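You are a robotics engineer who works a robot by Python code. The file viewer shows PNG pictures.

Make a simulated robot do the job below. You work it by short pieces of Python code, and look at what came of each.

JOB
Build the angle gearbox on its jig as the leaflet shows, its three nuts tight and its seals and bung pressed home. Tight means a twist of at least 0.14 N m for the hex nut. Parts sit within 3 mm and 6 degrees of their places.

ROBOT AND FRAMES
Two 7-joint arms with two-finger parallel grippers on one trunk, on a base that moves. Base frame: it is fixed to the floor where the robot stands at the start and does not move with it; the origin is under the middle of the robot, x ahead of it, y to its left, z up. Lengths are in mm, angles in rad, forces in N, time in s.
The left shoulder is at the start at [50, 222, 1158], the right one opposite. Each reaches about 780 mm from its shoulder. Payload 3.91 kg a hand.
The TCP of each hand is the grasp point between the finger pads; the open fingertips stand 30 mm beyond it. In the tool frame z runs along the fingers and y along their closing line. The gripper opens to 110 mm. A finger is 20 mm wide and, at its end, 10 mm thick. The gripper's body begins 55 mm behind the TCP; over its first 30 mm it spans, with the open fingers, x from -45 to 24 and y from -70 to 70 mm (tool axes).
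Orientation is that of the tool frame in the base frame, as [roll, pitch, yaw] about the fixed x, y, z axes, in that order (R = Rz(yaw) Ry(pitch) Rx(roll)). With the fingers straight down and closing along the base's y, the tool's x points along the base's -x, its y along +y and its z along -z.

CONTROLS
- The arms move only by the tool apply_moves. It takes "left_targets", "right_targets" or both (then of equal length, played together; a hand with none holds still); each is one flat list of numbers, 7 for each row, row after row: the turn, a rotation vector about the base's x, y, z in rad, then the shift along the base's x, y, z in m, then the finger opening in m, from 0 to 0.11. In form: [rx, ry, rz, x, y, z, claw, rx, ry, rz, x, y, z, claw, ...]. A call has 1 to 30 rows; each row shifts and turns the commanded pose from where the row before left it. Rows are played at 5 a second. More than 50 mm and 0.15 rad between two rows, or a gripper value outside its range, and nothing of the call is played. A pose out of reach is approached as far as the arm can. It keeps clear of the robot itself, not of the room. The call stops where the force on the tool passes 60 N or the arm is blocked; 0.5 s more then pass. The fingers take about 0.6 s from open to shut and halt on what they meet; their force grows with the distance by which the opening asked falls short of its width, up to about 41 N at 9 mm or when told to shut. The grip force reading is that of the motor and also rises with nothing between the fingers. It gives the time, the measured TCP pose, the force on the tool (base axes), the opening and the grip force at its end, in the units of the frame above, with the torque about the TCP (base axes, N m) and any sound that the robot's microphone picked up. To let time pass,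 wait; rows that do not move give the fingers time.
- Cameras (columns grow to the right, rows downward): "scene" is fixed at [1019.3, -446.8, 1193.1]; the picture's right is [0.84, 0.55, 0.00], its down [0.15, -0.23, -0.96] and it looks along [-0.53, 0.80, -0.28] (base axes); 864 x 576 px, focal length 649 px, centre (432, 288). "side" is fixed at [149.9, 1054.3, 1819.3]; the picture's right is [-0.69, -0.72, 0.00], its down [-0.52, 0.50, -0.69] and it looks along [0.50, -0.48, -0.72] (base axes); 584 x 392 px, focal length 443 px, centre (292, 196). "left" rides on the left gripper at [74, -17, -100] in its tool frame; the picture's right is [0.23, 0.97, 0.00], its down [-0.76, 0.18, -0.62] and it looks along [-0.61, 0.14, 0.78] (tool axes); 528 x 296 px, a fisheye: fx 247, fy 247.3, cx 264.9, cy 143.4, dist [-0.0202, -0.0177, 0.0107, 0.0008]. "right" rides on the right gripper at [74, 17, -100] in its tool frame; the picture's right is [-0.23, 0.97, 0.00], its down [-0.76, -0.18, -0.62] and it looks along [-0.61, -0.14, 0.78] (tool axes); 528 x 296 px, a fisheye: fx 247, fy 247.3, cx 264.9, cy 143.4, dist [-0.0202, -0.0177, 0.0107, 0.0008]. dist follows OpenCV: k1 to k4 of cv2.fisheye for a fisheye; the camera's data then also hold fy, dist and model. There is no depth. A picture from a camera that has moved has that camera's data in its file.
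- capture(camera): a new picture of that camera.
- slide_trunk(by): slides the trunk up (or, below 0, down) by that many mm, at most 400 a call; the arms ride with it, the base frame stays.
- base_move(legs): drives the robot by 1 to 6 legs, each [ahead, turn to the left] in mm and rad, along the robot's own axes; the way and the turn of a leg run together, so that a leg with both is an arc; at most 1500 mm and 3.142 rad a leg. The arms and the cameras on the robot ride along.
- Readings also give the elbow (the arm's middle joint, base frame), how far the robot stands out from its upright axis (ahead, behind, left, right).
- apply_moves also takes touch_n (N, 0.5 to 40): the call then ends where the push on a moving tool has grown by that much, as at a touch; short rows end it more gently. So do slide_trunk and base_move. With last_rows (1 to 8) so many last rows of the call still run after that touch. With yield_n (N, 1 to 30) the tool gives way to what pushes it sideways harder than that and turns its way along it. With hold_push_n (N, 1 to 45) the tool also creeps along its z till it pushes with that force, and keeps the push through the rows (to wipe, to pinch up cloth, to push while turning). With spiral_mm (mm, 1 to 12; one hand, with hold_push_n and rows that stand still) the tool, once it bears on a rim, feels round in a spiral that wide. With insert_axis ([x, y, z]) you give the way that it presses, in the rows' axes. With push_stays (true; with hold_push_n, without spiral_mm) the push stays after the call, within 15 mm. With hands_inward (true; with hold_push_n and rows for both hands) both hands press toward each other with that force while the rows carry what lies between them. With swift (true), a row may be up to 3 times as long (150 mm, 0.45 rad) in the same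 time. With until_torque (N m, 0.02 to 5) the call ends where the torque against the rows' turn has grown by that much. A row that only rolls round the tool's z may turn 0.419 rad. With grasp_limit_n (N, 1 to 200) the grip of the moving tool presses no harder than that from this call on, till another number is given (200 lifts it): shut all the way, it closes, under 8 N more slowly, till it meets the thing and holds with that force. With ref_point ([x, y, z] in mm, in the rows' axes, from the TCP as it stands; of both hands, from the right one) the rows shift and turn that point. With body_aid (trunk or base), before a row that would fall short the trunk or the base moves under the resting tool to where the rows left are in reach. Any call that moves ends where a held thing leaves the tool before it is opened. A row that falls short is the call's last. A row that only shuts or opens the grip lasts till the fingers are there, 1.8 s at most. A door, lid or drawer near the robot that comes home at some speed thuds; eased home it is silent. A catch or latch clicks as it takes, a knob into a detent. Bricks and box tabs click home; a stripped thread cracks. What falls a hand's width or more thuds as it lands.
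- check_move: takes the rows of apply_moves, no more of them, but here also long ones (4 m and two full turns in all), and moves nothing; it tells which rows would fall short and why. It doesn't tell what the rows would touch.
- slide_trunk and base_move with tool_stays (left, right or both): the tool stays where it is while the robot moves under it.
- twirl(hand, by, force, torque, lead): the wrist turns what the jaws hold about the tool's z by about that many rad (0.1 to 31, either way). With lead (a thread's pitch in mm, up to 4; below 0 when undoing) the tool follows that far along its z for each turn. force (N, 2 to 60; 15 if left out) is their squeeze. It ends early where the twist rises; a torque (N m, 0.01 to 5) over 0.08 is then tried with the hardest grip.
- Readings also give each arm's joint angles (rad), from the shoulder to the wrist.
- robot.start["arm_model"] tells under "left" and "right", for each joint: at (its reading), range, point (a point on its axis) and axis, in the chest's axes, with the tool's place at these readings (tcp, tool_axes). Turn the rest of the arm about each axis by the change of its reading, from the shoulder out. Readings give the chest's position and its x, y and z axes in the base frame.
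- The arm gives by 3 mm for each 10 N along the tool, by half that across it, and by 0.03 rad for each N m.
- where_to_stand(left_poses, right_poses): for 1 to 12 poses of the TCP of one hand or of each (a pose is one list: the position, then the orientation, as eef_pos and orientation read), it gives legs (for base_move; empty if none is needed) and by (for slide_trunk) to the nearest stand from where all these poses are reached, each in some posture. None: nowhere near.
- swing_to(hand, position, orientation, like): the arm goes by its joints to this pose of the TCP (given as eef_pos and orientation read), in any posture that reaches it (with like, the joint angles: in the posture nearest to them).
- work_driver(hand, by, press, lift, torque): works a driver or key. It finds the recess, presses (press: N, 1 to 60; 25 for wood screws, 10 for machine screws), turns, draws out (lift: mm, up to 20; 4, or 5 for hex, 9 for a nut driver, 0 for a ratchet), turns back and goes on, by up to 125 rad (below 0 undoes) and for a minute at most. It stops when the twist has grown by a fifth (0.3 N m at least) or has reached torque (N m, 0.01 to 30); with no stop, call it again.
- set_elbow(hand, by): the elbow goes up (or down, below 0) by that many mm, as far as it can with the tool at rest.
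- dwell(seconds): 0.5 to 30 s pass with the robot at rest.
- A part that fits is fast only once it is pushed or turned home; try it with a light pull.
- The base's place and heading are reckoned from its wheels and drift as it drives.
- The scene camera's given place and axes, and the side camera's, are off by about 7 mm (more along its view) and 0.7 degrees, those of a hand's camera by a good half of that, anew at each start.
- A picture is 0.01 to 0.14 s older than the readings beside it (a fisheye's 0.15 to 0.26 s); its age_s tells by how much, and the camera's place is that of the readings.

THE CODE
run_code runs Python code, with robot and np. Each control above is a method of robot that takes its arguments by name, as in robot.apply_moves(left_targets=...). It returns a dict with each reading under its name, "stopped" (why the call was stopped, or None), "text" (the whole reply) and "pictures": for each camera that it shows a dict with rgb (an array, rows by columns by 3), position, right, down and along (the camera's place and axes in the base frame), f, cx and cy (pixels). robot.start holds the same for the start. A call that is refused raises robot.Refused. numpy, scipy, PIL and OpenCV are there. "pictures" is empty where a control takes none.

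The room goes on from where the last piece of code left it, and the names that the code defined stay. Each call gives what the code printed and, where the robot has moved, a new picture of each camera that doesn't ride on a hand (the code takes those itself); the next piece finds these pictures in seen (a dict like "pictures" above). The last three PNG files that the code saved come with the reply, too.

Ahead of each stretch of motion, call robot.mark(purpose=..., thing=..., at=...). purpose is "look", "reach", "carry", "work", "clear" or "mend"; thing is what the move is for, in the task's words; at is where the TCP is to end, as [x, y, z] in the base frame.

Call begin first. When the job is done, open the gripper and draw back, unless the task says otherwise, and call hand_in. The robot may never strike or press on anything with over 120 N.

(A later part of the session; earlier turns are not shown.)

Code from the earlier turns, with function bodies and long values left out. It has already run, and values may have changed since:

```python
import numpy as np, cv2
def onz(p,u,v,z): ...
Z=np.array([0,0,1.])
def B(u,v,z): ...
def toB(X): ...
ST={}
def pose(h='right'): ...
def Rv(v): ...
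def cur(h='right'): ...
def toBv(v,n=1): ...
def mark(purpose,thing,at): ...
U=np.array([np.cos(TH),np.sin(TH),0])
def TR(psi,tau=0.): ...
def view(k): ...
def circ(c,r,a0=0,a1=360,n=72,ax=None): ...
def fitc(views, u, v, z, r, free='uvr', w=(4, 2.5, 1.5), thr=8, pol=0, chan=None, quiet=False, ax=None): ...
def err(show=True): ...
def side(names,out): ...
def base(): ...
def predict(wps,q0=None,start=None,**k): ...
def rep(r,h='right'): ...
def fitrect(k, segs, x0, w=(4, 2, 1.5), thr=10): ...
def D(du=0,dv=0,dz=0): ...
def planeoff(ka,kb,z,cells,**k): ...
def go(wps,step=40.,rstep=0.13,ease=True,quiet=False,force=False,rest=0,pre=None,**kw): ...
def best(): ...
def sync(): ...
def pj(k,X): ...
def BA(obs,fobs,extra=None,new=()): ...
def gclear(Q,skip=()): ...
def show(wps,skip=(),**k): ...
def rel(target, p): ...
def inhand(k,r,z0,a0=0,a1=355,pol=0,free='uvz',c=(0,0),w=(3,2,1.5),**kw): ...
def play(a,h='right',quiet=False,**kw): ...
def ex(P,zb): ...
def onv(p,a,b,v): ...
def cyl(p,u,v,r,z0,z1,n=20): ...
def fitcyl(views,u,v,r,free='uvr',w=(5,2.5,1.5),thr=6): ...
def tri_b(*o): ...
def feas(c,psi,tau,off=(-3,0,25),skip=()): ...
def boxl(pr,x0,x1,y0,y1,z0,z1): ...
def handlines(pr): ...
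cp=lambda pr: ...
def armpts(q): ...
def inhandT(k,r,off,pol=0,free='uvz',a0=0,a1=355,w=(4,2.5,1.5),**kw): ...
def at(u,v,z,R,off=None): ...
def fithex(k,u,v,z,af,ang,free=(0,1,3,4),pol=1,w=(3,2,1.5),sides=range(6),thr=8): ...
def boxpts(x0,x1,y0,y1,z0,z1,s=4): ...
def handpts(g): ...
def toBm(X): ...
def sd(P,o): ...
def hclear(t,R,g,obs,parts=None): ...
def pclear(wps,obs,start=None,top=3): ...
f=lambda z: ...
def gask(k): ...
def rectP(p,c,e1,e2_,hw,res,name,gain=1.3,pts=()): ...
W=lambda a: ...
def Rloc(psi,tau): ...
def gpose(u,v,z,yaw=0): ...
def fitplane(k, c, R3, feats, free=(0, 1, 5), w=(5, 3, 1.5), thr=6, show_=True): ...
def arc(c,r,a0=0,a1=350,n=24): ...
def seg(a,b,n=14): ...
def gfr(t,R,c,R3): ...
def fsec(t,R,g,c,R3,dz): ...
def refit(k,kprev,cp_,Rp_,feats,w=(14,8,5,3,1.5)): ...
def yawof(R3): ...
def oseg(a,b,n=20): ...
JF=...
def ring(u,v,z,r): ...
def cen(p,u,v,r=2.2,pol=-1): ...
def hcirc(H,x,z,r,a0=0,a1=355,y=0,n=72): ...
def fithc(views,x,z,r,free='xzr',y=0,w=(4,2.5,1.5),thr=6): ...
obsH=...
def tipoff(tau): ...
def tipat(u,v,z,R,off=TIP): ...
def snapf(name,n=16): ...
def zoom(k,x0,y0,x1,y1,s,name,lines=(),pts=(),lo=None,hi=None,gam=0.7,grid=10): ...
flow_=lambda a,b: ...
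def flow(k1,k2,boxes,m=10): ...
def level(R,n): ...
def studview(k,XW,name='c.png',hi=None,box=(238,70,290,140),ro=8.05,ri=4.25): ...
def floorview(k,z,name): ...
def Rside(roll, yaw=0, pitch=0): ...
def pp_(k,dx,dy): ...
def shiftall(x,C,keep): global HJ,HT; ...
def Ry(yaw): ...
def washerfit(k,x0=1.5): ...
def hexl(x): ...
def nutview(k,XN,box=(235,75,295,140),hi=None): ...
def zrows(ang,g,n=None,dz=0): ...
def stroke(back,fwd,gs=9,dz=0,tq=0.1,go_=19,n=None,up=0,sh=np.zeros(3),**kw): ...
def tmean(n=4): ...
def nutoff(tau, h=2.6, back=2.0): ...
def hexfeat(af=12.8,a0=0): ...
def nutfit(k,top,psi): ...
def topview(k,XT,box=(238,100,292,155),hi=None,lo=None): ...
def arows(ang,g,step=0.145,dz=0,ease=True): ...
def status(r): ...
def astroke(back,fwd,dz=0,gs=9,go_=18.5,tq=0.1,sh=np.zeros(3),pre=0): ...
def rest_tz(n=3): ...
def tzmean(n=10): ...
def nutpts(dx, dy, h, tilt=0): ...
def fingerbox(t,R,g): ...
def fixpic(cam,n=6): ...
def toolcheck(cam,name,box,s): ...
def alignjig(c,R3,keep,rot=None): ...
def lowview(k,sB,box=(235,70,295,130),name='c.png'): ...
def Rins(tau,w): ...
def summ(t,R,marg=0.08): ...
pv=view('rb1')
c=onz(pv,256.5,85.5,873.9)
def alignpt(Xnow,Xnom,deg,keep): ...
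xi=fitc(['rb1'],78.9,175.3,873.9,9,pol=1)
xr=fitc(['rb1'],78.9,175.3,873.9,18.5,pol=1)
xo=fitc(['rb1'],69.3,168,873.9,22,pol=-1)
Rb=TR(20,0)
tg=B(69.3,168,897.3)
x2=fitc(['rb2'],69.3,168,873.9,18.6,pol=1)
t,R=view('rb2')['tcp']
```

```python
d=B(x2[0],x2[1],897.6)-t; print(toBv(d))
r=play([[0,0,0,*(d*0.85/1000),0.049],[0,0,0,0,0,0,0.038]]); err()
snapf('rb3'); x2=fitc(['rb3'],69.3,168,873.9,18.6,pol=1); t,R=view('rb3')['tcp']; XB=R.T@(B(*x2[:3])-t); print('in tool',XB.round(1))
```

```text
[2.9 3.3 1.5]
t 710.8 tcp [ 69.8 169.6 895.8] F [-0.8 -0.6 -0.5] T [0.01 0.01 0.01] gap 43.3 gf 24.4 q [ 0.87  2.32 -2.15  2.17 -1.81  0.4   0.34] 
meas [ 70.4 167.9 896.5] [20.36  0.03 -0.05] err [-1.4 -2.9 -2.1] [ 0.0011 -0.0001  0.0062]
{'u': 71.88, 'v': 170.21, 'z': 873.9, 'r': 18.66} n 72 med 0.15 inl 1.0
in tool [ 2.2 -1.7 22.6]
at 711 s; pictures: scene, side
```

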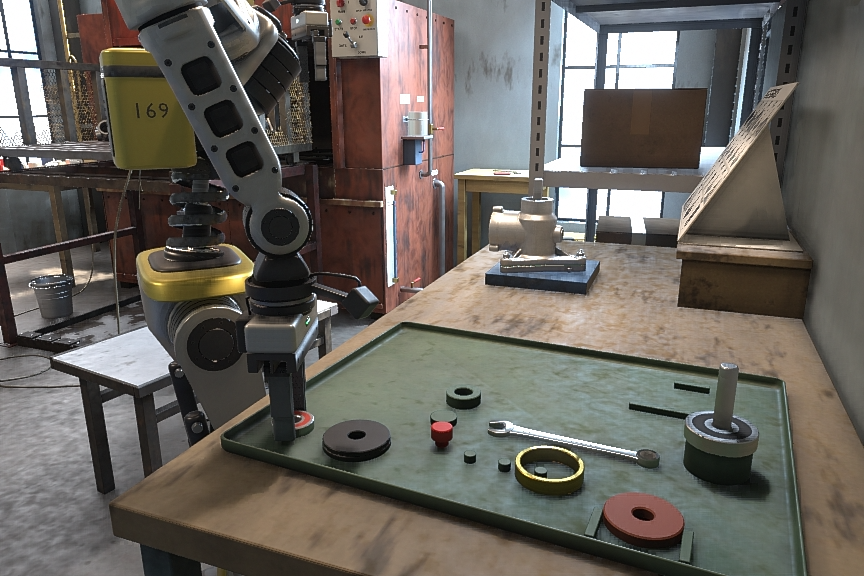

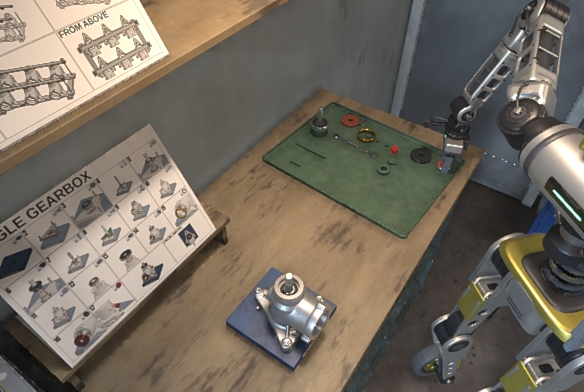

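```python
p,R,g=cur(); Rt_=TR(60,0); hov=B(171.3,878.6,1103)
wps=[(p+Z*22+U*4,R,38),(B(150,225,950),TR(24,-4),38),(B(235,420,1010),TR(38,-3),38),(B(200,760,1108),TR(56,0),38),(hov,Rt_,38)]
show(wps); pclear(wps,obsH); a,Q,worst,cl,pp=predict(wps); print(Q[::2].round(2))
```

```text
rows 22 worst 0.3 arm clear (130, 'tray') qend [ 1.53  0.05 -1.12  0.64 -1.96  1.8   0.34] margin [1.44 0.19 0.51 0.31 0.9  0.03 2.32] maxwd 568 elbow z 1171
   hand clear (17, 'jshaft')
[(18.8, 'f-', 'shaft', [176.0, 862.0, 1105.0]), (19.7, 'f+', 'shaft', [171.0, 879.0, 1103.0]), (54.8, 'f+', 'neck', [171.0, 879.0, 1103.0])]
[[ 0.81  2.37 -2.06  2.21 -1.7   0.43  0.26]
 [ 0.76  2.28 -1.74  2.16 -1.51  0.68  0.24]
 [ 0.74  2.16 -1.48  2.13 -1.47  0.89  0.31]
 [ 0.74  1.97 -1.22  2.08 -1.48  1.11  0.41]
 [ 0.76  1.74 -1.    2.03 -1.53  1.35  0.51]
 [ 0.83  1.47 -0.85  1.99 -1.61  1.62  0.61]
 [ 0.98  1.17 -0.82  1.89 -1.7   1.85  0.67]
 [ 1.15  0.9  -0.87  1.73 -1.77  1.98  0.69]
 [ 1.31  0.67 -0.99  1.51 -1.81  1.97  0.65]
 [ 1.4   0.43 -1.05  1.22 -1.89  1.93  0.55]
 [ 1.5   0.14 -1.11  0.79 -1.95  1.83  0.4 ]]
at 711 s; pictures: none, as the robot has not moved
```

```python
wps=[(p+Z*22+U*4,R,38),(B(150,225,945),TR(24,-4),38),(B(250,420,985),TR(38,3),38),(B(235,690,1060),TR(54,10),38),(B(192,820,1107),TR(58,8),38),(hov,Rt_,38)]
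show(wps); pclear(wps,obsH); a,Q,worst,cl,pp=predict(wps); print(Q[:,5].round(2))
mark('carry','red bearing',hov)
r=go(wps,rest=3); err(); snapf('rb4')
XB,x=inhandT('rb4',18.8,[2,0,23.5],pol=1)
zoom('rb4',130,0,400,200,5,'a.png',lines=[circ(B(171.3,878.6,1056),8.5),circ(B(171.3,878.6,1018.2),30.5),circ(B(171.3,878.6,1018.2),22.3),circ(B(*x[:3]),22)],lo=0,hi=255)
```

```text
rows 22 worst 0.1 arm clear (130, 'tray') qend [ 1.53  0.05 -1.13  0.64 -1.96  1.8   0.33] margin [1.44 0.19 0.51 0.31 0.9  0.2  2.37] maxwd 568 elbow z 1169
   hand clear (17, 'jshaft')
[(19.2, 'f-', 'shaft', [173.0, 874.0, 1104.0]), (19.7, 'f+', 'shaft', [171.0, 879.0, 1103.0]), (54.8, 'f+', 'neck', [171.0, 879.0, 1103.0])]
[0.43 0.54 0.68 0.78 0.85 0.93 1.02 1.11 1.19 1.29 1.39 1.48 1.57 1.64 1.68 1.71 1.75 1.79 1.81 1.8  1.81 1.8 ]
t 715.9 tcp [ 171.8  877.8 1102.4] F [ 0.4  0.  -1.7] T [-0.   -0.01  0.  ] gap 43.3 gf 24.4 q [ 1.52  0.07 -1.13  0.67 -1.95  1.79  0.34] 
meas [ 171.9  876.6 1101.8] [60.2   0.35  0.  ] err [ 0.6 -2.  -1.2] [ 0.0053 -0.0031  0.0036]
{'u': 172.1, 'v': 877.68, 'z': 1078.1, 'r': 18.8} n 62 med 0.14 inl 0.97
   in tool [ 0.94 -0.38 23.75]
at 716 s; pictures: scene, side, a.png
```

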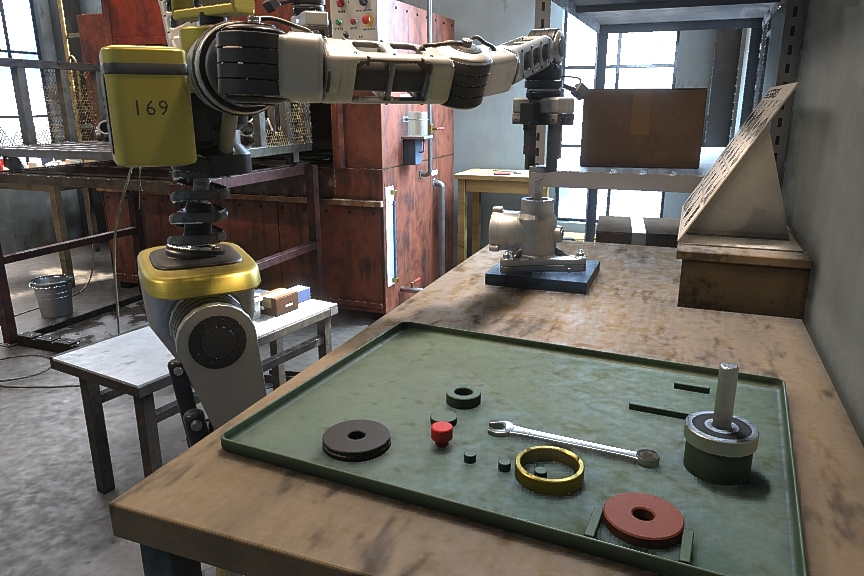

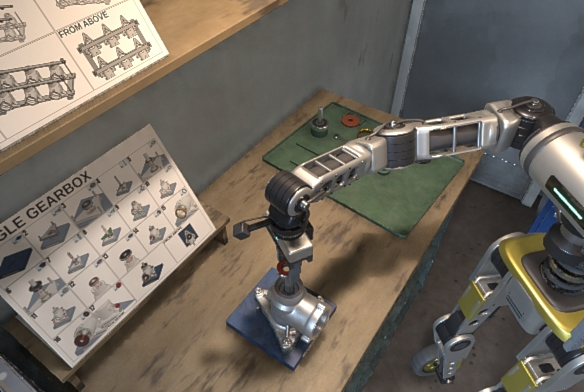

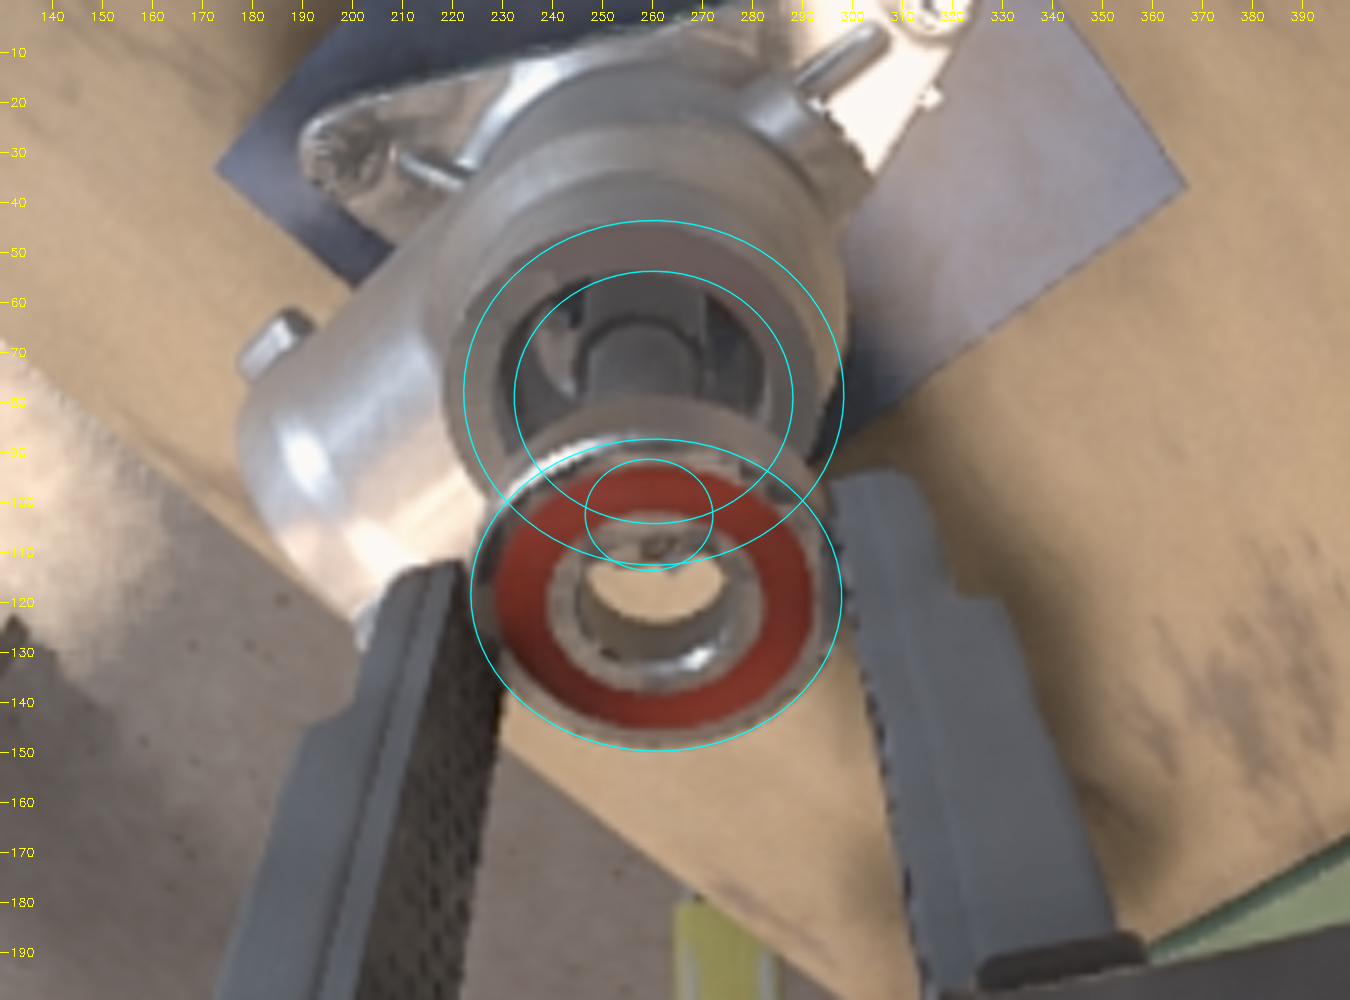

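```python
pv=view('rb4'); c=onz(pv,256.5,80,1018.2); cu,cv_=toB(c)[:2]; print(cu,cv_)
xi=fitc([('rb4',-40,160)],cu,cv_,1018.2,22.3,free='uvr',pol=1)
xo=fitc([('rb4',-30,150)],xi[0],xi[1],1018.2,30.5,free='uvr',w=(2,1.5),thr=3)
xs=fitc([('rb4',-20,140)],xi[0],xi[1],1004.5,9.5,free='uvr',pol=1,w=(3,2,1.5),thr=3)
c,R3,L=fitplane('rb4',B(190.5,879,885.2),Ry(0),JF,free=(0,1,5),w=(6,4,2)); print(toB(c),yawof(R3))
zoom('rb4',215,40,300,135,11,'a.png',lines=[circ(B(*xi[:3]),xi[3]),circ(B(*xo[:3]),xo[3]),circ(B(*xs[:3]),xs[3]),circ(B(xi[0],xi[1],1056),8.5)],lo=20,hi=170)
zoom('rb4',215,40,300,135,11,'b.png',lo=20,hi=170); side(['b.png','a.png'],'c.png')
```

```text
169.2 880.5
{'u': 168.87, 'v': 881.14, 'z': 1018.2, 'r': 22.14} n 72 med 0.12 inl 0.93
{'u': 168.45, 'v': 880.76, 'z': 1018.2, 'r': 30.39} n 72 med 0.16 inl 0.97
{'u': 168.69, 'v': 879.62, 'z': 1004.5, 'r': 11.55} n 72 med 0.16 inl 0.94
plane rb4 [-0.68  2.92  0.  ] [0.   0.   0.09] 87 0.44 0.61
[189.8 881.9 885.2] 0.0862777584670696
at 716 s; pictures: c.png
```

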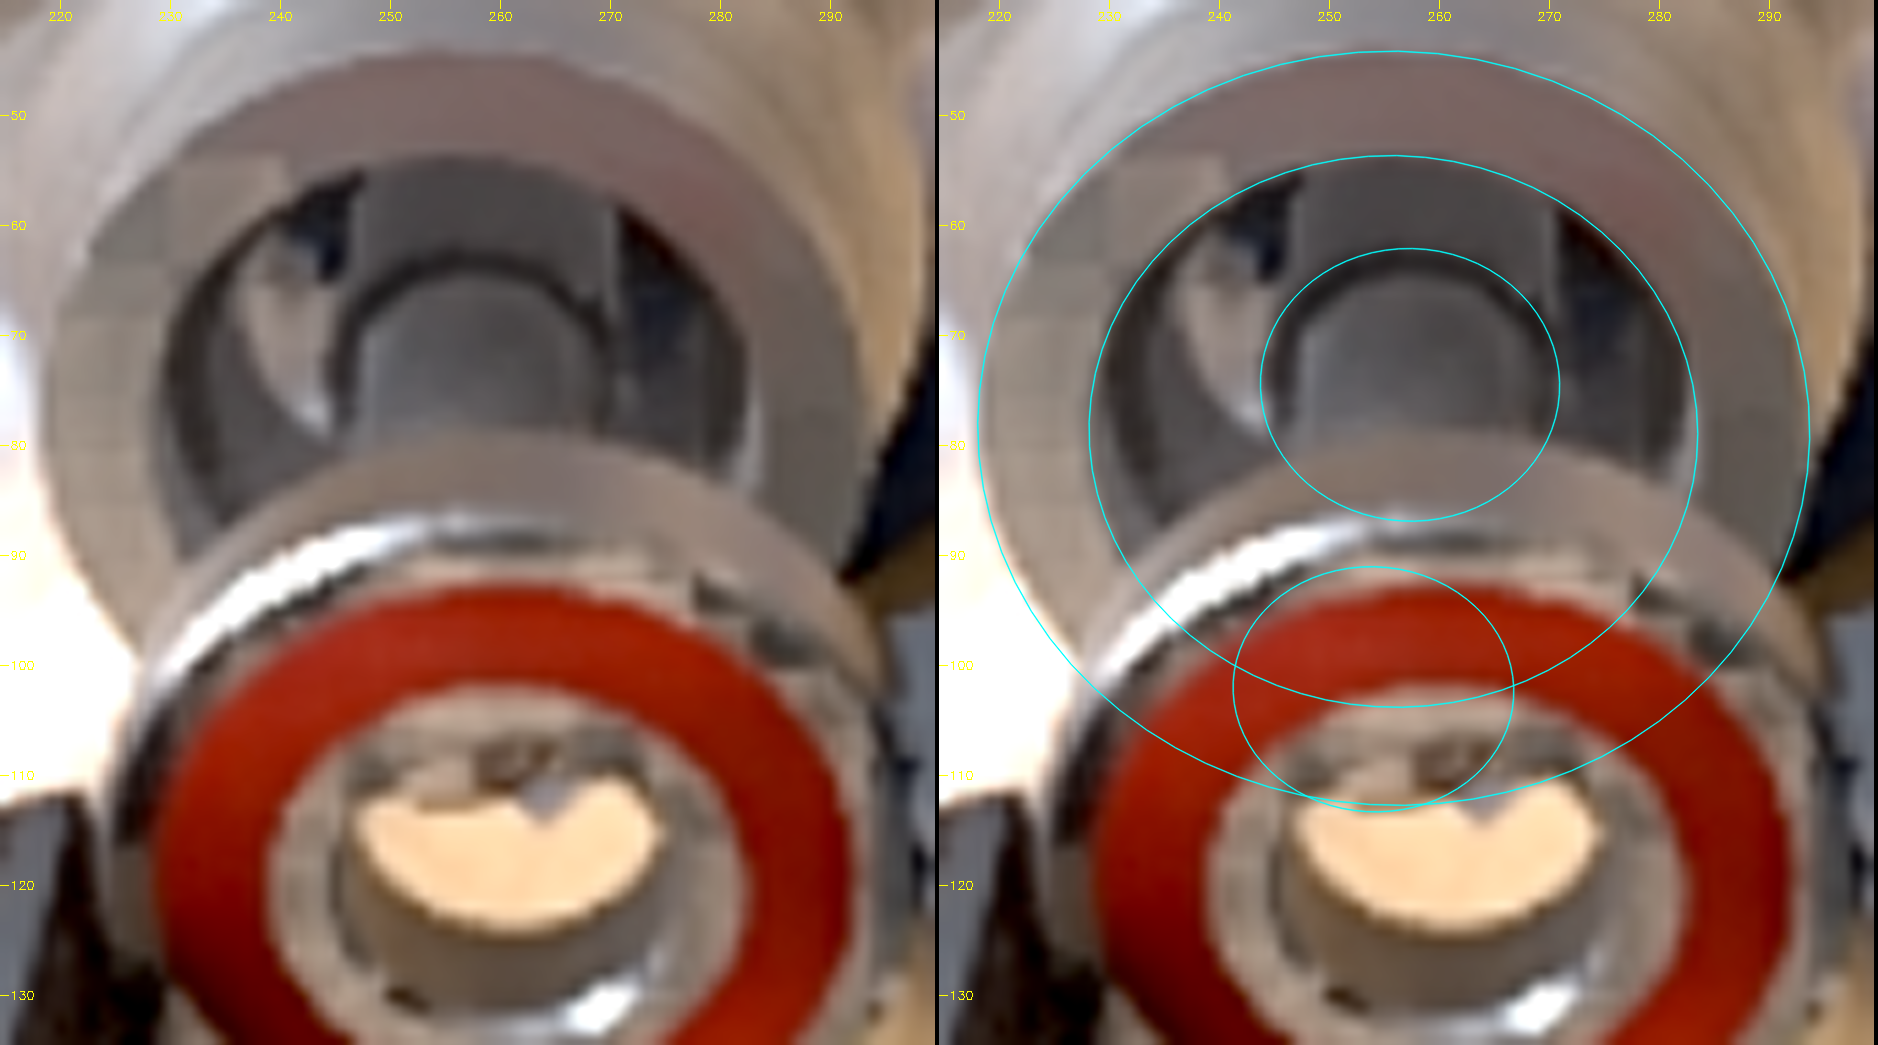

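```python
xc=fitcyl([('rb4',1007,1017)],169.5,879.6,8.5,free='uv',w=(3,2,1.5),thr=3)
t,R=view('rb4')['tcp']; HC=B(168.7,881.0,1018.2)
print('shaft-bore in tool y',(B(xc[0],xc[1],0)-HC)@R[:,1],'sleeve',(B(*xs[:3])-HC)@R[:,1],(B(*xs[:3])-HC)@R[:,0])
xs2=fitc([('rb4',-10,130)],xs[0],xs[1],1004.5,9.0,free='uvr',pol=-1,w=(2,1.5),thr=3)
print((B(*xs2[:3])-HC)@R[:,1],(B(*xs2[:3])-HC)@R[:,0])
c,R3,L=fitplane('rb4',t+R@XB,Ry(0),[arc((0,0),18.8,0,355)],free=(0,1,2,3,4),w=(2,1.5)) if False else (0,0,0)
```

```text
{'u': 172.44, 'v': 882.68, 'r': 8.5} 40 0.07
shaft-bore in tool y 2.3529194685819155 sleeve 0.6787364357001981 -1.2900593348583713
{'u': 168.99, 'v': 879.45, 'z': 1004.5, 'r': 9.25} n 72 med 0.13 inl 1.0
1.0218365008886197 -1.2806796581621849
at 716 s; pictures: none, as the robot has not moved
```

```python
ST_=HC+R@np.array([-0.8,1.3,0]); ST_[2]=1056; dS=ST_-HC; dS[2]=0
XBb=XB+[0,0,10]; sync()
tg=ST_+Z*4-Rt_@XBb
r=go([(tg,Rt_,38)],step=4,rest=3); err(); snapf('rb5')
def topoff(k,X,c0=None):
    t,R=view(k)['tcp']; c0=toB(HC) if c0 is None else c0
    xi=fitc([(k,0,120)],c0[0],c0[1],1018.2,22.2,free='uv',pol=1); xo=fitc([(k,-30,150)],xi[0],xi[1],1018.2,30.4,free='uv',w=(2,1.5),thr=3)
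    h=B(*((xi+xo)/2)[:3]); d=h-(t+R@X); print('bore minus part',toBv(d),'tool',(R.T@d).round(1))
    zoom(k,205,40,315,160,8,'a.png',lines=[circ(h,22.2),circ(h,30.4),circ(np.r_[(t+R@X)[:2],1056],8.5)],lo=20,hi=200); return h,d
h,d=topoff('rb5',XBb)
```

```text
t 717.2 tcp [ 168.4  879.1 1093.9] F [ 0.4 -0.3 -0.8] T [-0.02  0.02  0.02] gap 43.3 gf 23.5 q [ 1.51  0.06 -1.14  0.67 -1.95  1.78  0.35] 
meas [ 166.6  878.1 1095.4] [60.19 -0.14  0.18] err [-2.7 -0.6  1.7] [-0.0037 -0.0016  0.0034]
{'u': 167.21, 'v': 880.52, 'z': 1018.2, 'r': 22.2} n 69 med 0.11 inl 1.0
{'u': 167.0, 'v': 880.23, 'z': 1018.2, 'r': 30.4} n 72 med 0.16 inl 0.92
bore minus part [  0.4   1.4 -43.5] tool [ 1.5 -0.5 43.5]
at 717 s; pictures: scene, side, a.png
```

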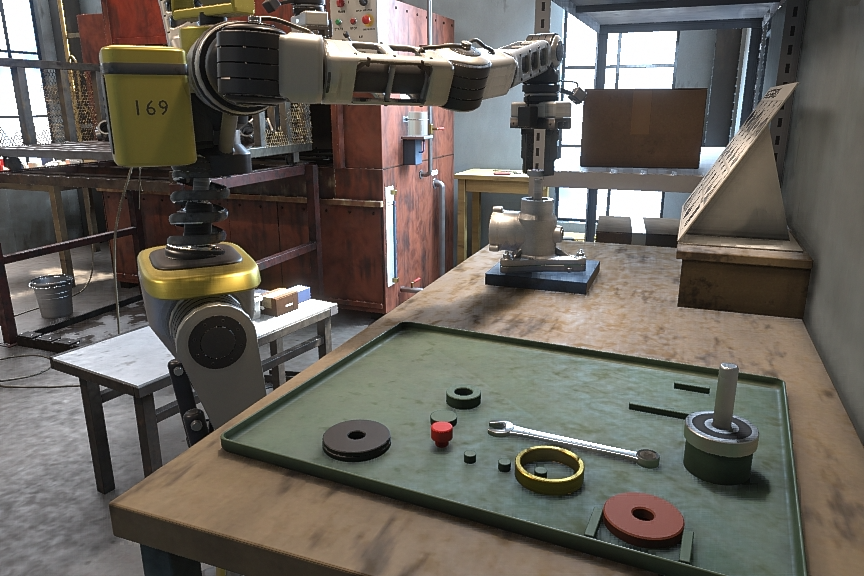

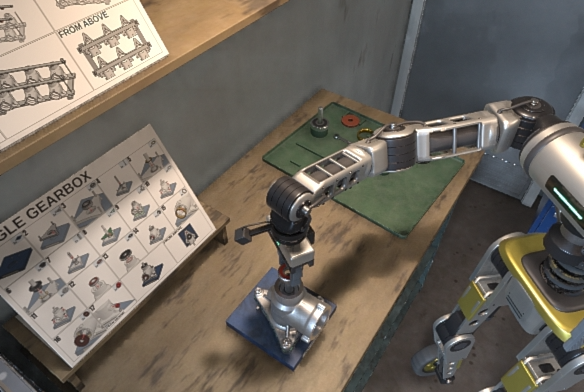

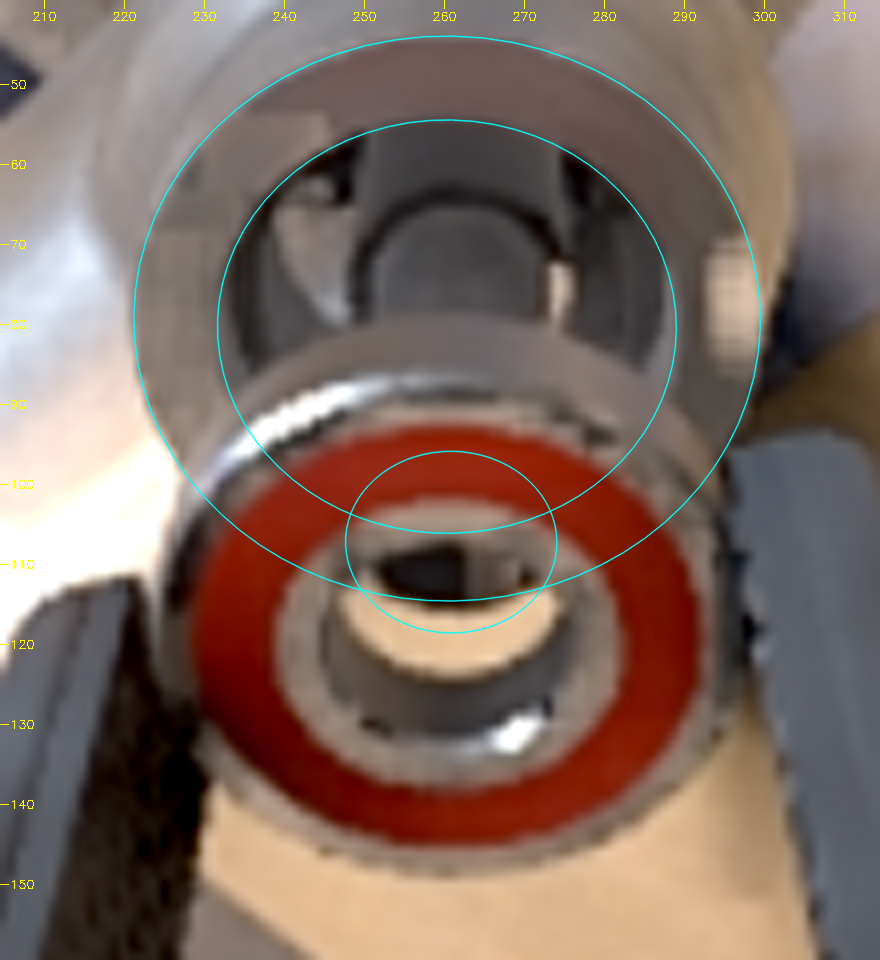

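```python
t,R=view('rb5')['tcp']; p,Rc,g=cur(); d1=R@np.array([1.0,0.2,0]); d2=R@np.array([1.5,-0.5,0])
r=go([(p+d1-Z*2,Rc,38),(p+d1-Z*10,Rc,38)],step=2,ease=False,touch_n=4,quiet=True); rep(r); err()
if not r['stopped']:
    r=go([(p+d2-Z*38,Rc,38)],step=5,ease=False,touch_n=6,quiet=True); rep(r); err()
snapf('rb6'); t,R=view('rb6')['tcp']; print(toB(t+R@XBb)); zoom('rb6',195,40,325,170,7,'a.png',lo=20,hi=220)
```

```text
t 718.8 tcp [ 168.6  879.5 1083.9] F [-0.1 -0.5 -0.3] T [-0.02 -0.01  0.01] gap 43.3 gf 24.0 q [ 1.49  0.06 -1.15  0.66 -1.96  1.76  0.35] 
meas [ 167.8  878.3 1084.7] [60.16 -0.17  0.21] err [-2.2 -1.1  0.9] [-0.0045 -0.0017  0.0027]
t 720.4 tcp [ 166.5  878.5 1056.3] F [ 0.3 -0.5 -1.2] T [-0.03 -0.05 -0.02] gap 43.3 gf 23.7 q [ 1.44  0.07 -1.16  0.69 -1.97  1.72  0.36] 
meas [ 166.2  878.6 1057.7] [60.13 -0.23  0.2 ] err [-3.4 -1.6  2. ] [-0.0052 -0.0011  0.0022]
[ 166.4  879.4 1024. ]
at 720 s; pictures: scene, side, a.png
```

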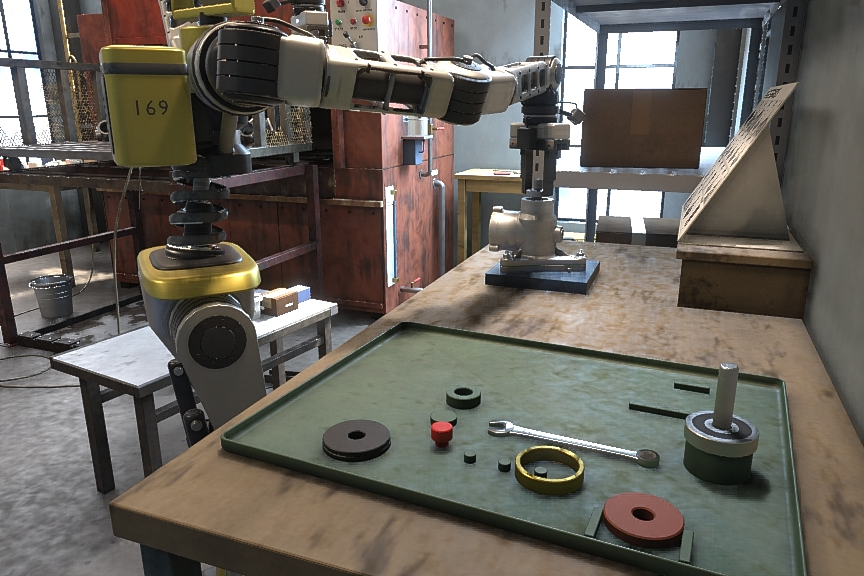

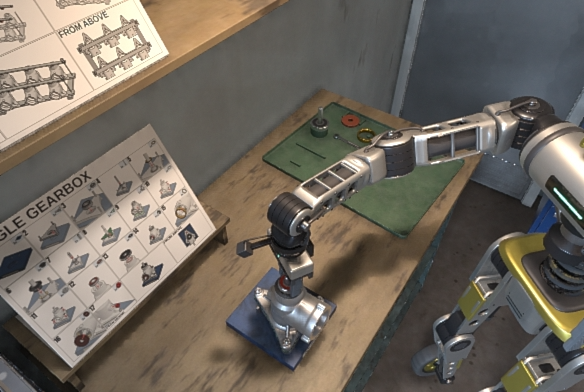

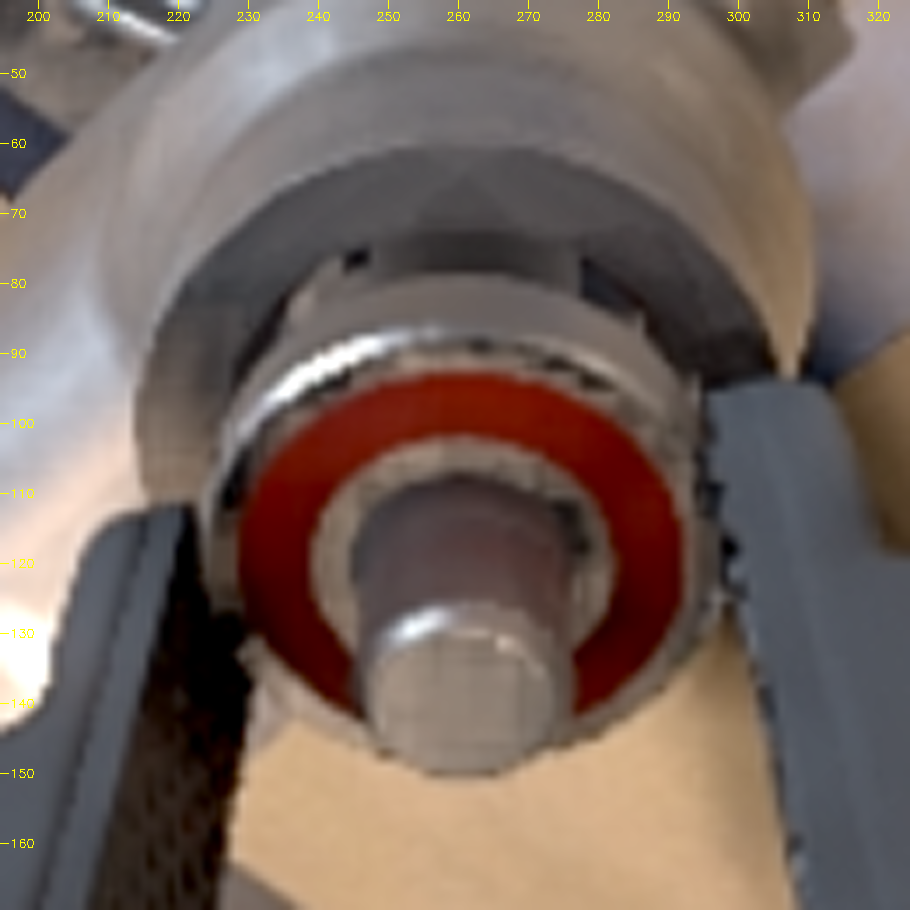

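```python
xo=fitc([('rb6',-20,140)],167,880.4,1018.2,30.4,free='uv',w=(3,2,1.5),thr=3); d=B(*xo[:3])-(t+R@XBb); print(toBv(d)); d[2]=0
p,Rc,g=cur()
r=go([(p+d*0.8-Z*2,Rc,38),(p+d*0.8-Z*13,Rc,38)],step=2,ease=False,touch_n=5,quiet=True); rep(r); err()
snapf('rb7'); t,R=view('rb7')['tcp']; print(toB(t+R@XBb),'tips',toB(t+R@[0,0,30])); zoom('rb7',195,40,325,170,7,'a.png',lo=20,hi=220)
```

```text
{'u': 167.48, 'v': 880.81, 'z': 1018.2, 'r': 30.4} n 72 med 0.23 inl 0.96
[ 1.1  1.4 -5.8]
t 722.2 tcp [ 169.6  880.8 1050.5] F [-1.1 -1.6  0.1] T [-0.04  0.02  0.  ] gap 43.3 gf 23.9 q [ 1.44  0.05 -1.17  0.65 -1.97  1.7   0.34] stopped in row 7 (right hand): the force on the tool changed by as much as was asked; the commanded pose now lies on the row's line, as far along as the tool got
meas [ 168.6  881.9 1051.2] [60.23 -0.18  0.26] err [-1.4  1.2  0.6] [-0.0049 -0.0024  0.0039]
[ 168.8  882.7 1017.4] tips [ 168.6  881.7 1021.2]
at 722 s; pictures: scene, side, a.png
```

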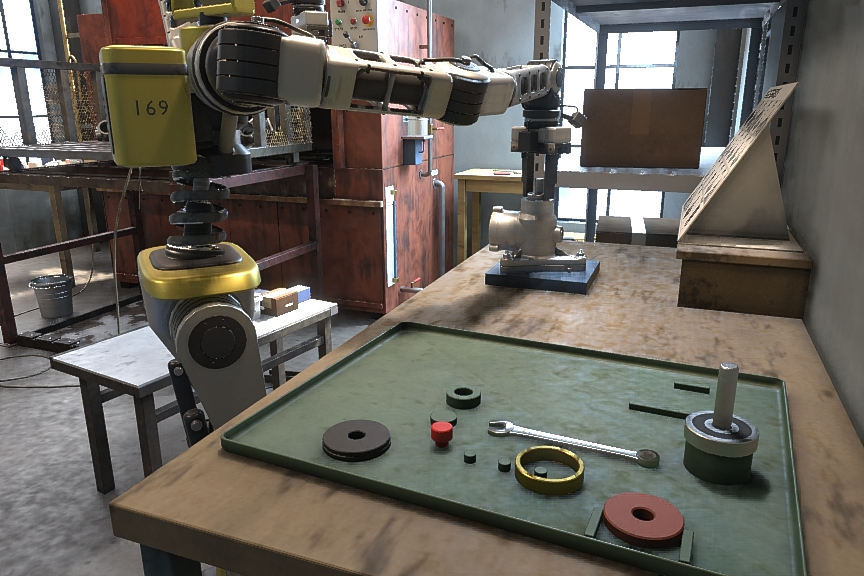

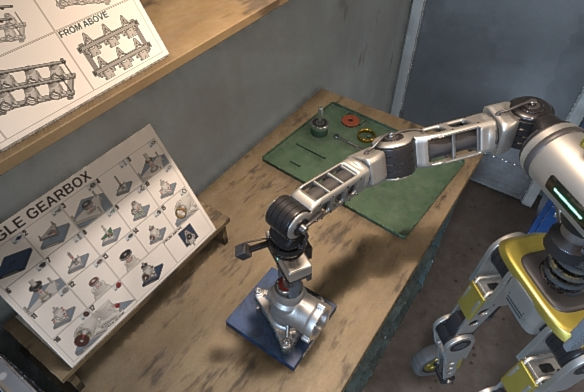

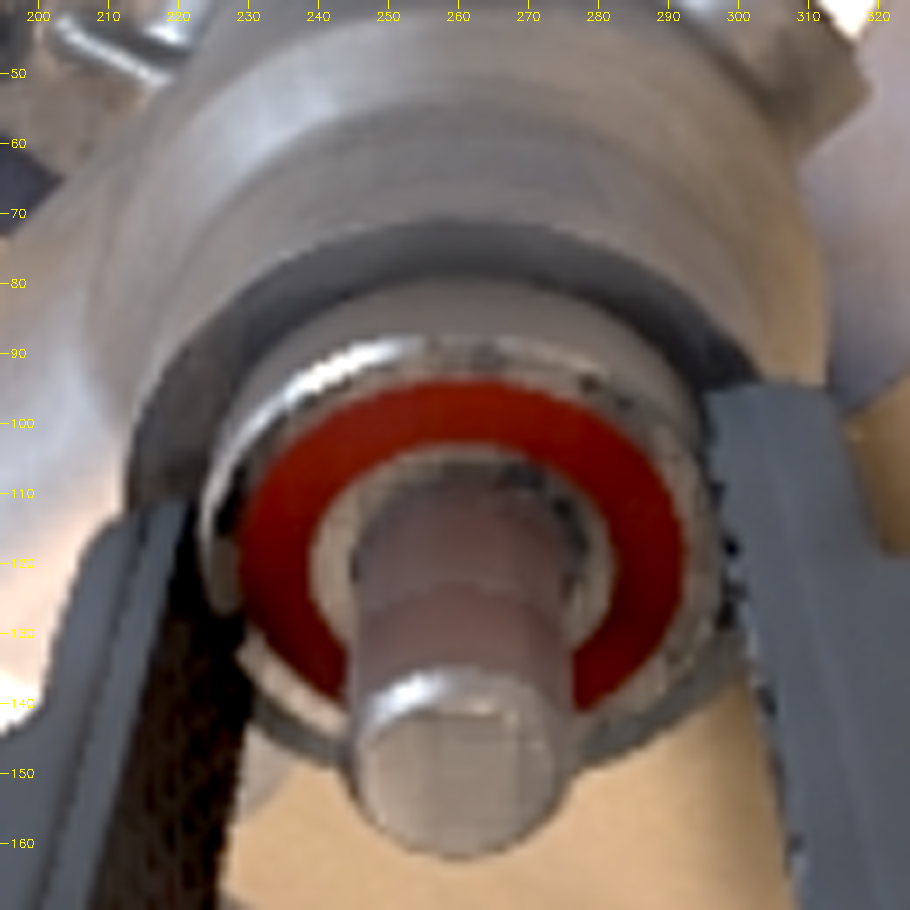

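```python
xo=fitc([('rb7',-10,130)],167,880.4,1018.2,30.4,free='uv',w=(4,2,1.5),thr=3); XB2,x=inhandT('rb7',18.8,XB,pol=1,a0=-60,a1=180,w=(2,1.5))
d=B(*xo[:3])-(t+R@XBb); print(toBv(d),(R.T@d).round(1)); d[2]=0
rows=[[0,0,0,*((d*0.25-Z*0.3)/1000),0.038]]*4+[[0,0,0,0,0,0,0.038]]
r=play(rows); snapf('rb8'); t,R=view('rb8')['tcp']; print(toB(t+R@XBb),'tips',toB(t+R@[0,0,30])); zoom('rb8',195,40,325,170,7,'a.png',lo=20,hi=220)
```

```text
{'u': 166.98, 'v': 881.21, 'z': 1018.2, 'r': 30.4} n 72 med 0.19 inl 0.96
{'u': 168.3, 'v': 882.11, 'z': 1027.03, 'r': 18.8} n 61 med 0.21 inl 0.93
   in tool [ 0.17 -0.46 24.12]
[-1.8 -1.5  0.8] [-2.2 -0.8 -0.8]
t 724.1 tcp [ 166.4  880.4 1048.6] F [ 0.6 -1.4 -0.1] T [-0.05  0.02 -0.01] gap 43.3 gf 24.2 q [ 1.43  0.06 -1.17  0.68 -1.97  1.7   0.36] 
[ 167.3  880.6 1014.4] tips [ 167.1  879.6 1018.1]
at 724 s; pictures: scene, side, a.png
```

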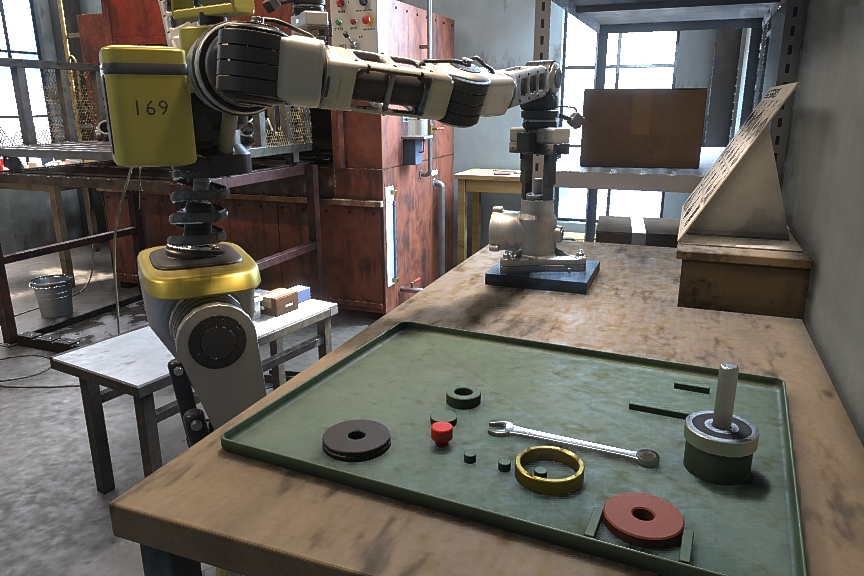

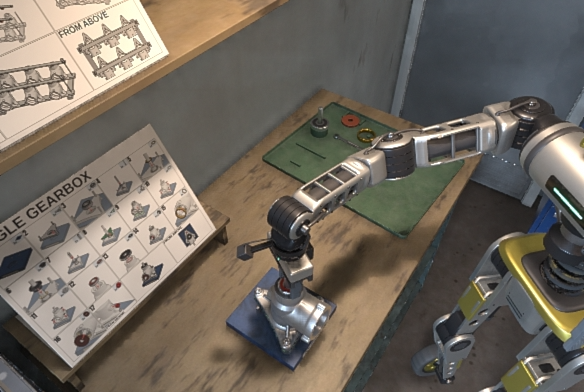

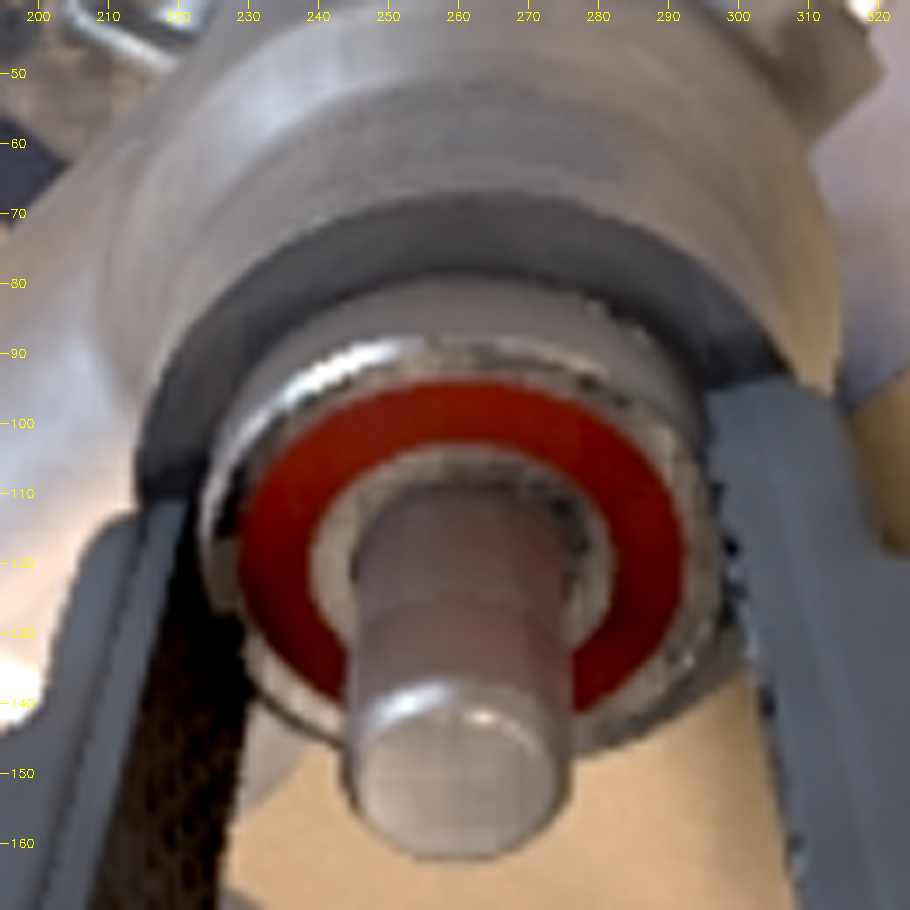

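```python
p,Rc,g=cur()
r=go([(p-Z*7,Rc,38)],step=1.2,ease=False,touch_n=6,quiet=True); rep(r); err()
snapf('rb9'); t,R=view('rb9')['tcp']; print(toB(t+R@XBb),'tips',toB(t+R@[0,0,30])); zoom('rb9',195,40,325,170,7,'a.png',lo=20,hi=220)
```

```text
t 725.6 tcp [ 166.3  880.  1048.5] F [ 0.1 -1.  -2.1] T [-0.04  0.03  0.02] gap 43.3 gf 24.2 q [ 1.43  0.06 -1.17  0.68 -1.97  1.7   0.36] stopped in row 5 (right hand): the force on the tool changed by as much as was asked; the commanded pose now lies on the row's line, as far along as the tool got
meas [ 166.9  879.3 1048. ] [60.25 -0.13  0.21] err [-1.3  0.1 -0.5] [-0.0038 -0.0021  0.0043]
[ 167.1  880.2 1014.2] tips [ 166.9  879.2 1018. ]
at 726 s; pictures: scene, side, a.png
```

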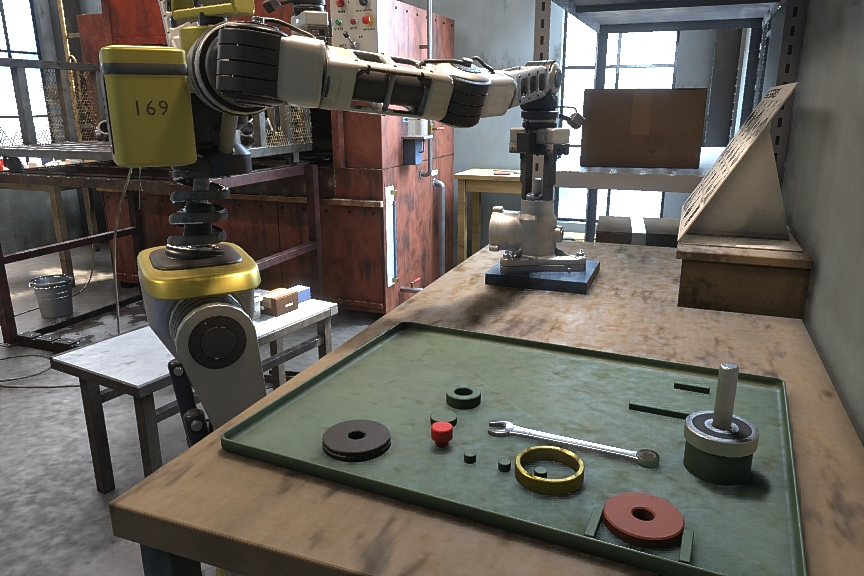

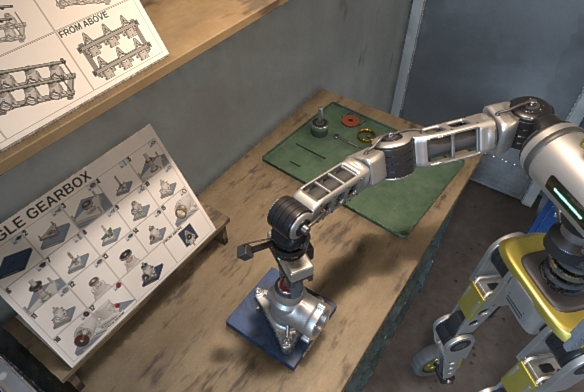

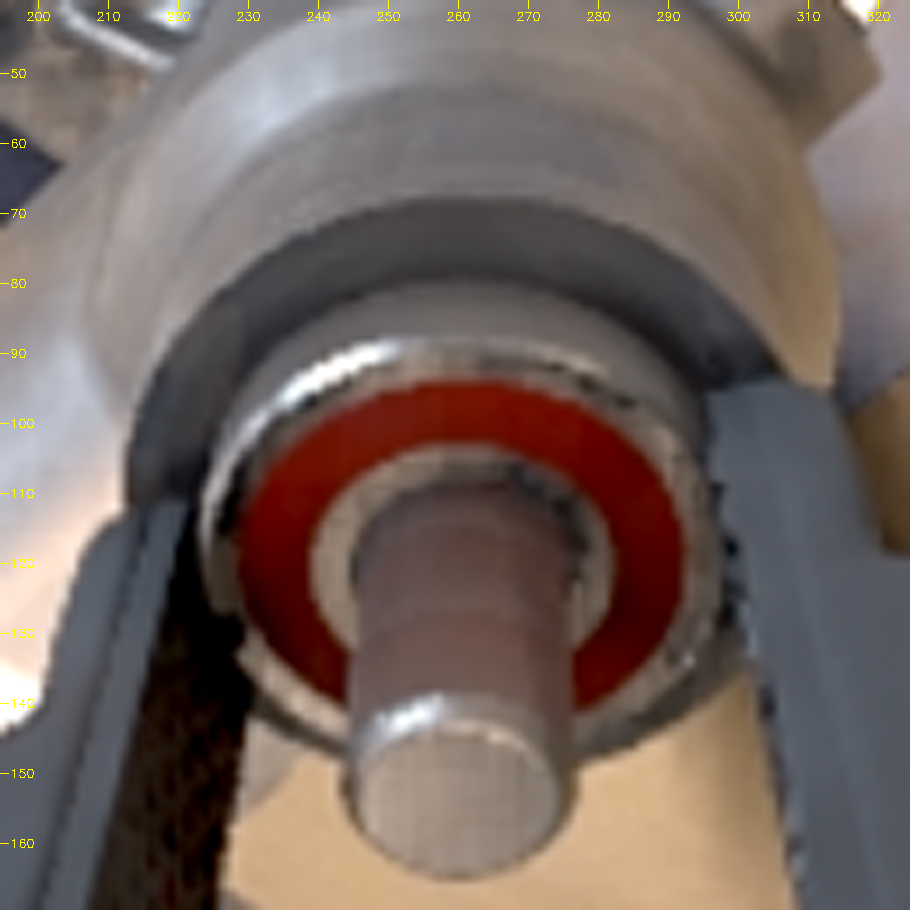

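```python
mark('clear','red bearing',pose()[0]+Z*3)
r=play([[0,0,0,0,0,0.0005,0.050],[0,0,0,0,0,0.002,0.050],[0,0,0,0,0,0,0.05]]); print([l for l in r['text'].split('\n') if 'sound' in l or 'heard' in l])
snapf('rb10'); t,R=view('rb10')['tcp']; print(toB(t+R@[0,0,30])); zoom('rb10',195,40,325,170,7,'a.png',lo=20,hi=220)
```

```text
t 727.0 tcp [ 168.   880.3 1052. ] F [-0.2 -0.9 -0.3] T [ 0.02  0.01 -0.01] gap 50.3 gf 0.1 q [ 1.44  0.06 -1.17  0.66 -1.96  1.71  0.34] 
[]
[ 165.9  879.5 1024.3]
at 727 s; pictures: scene, side, a.png
```

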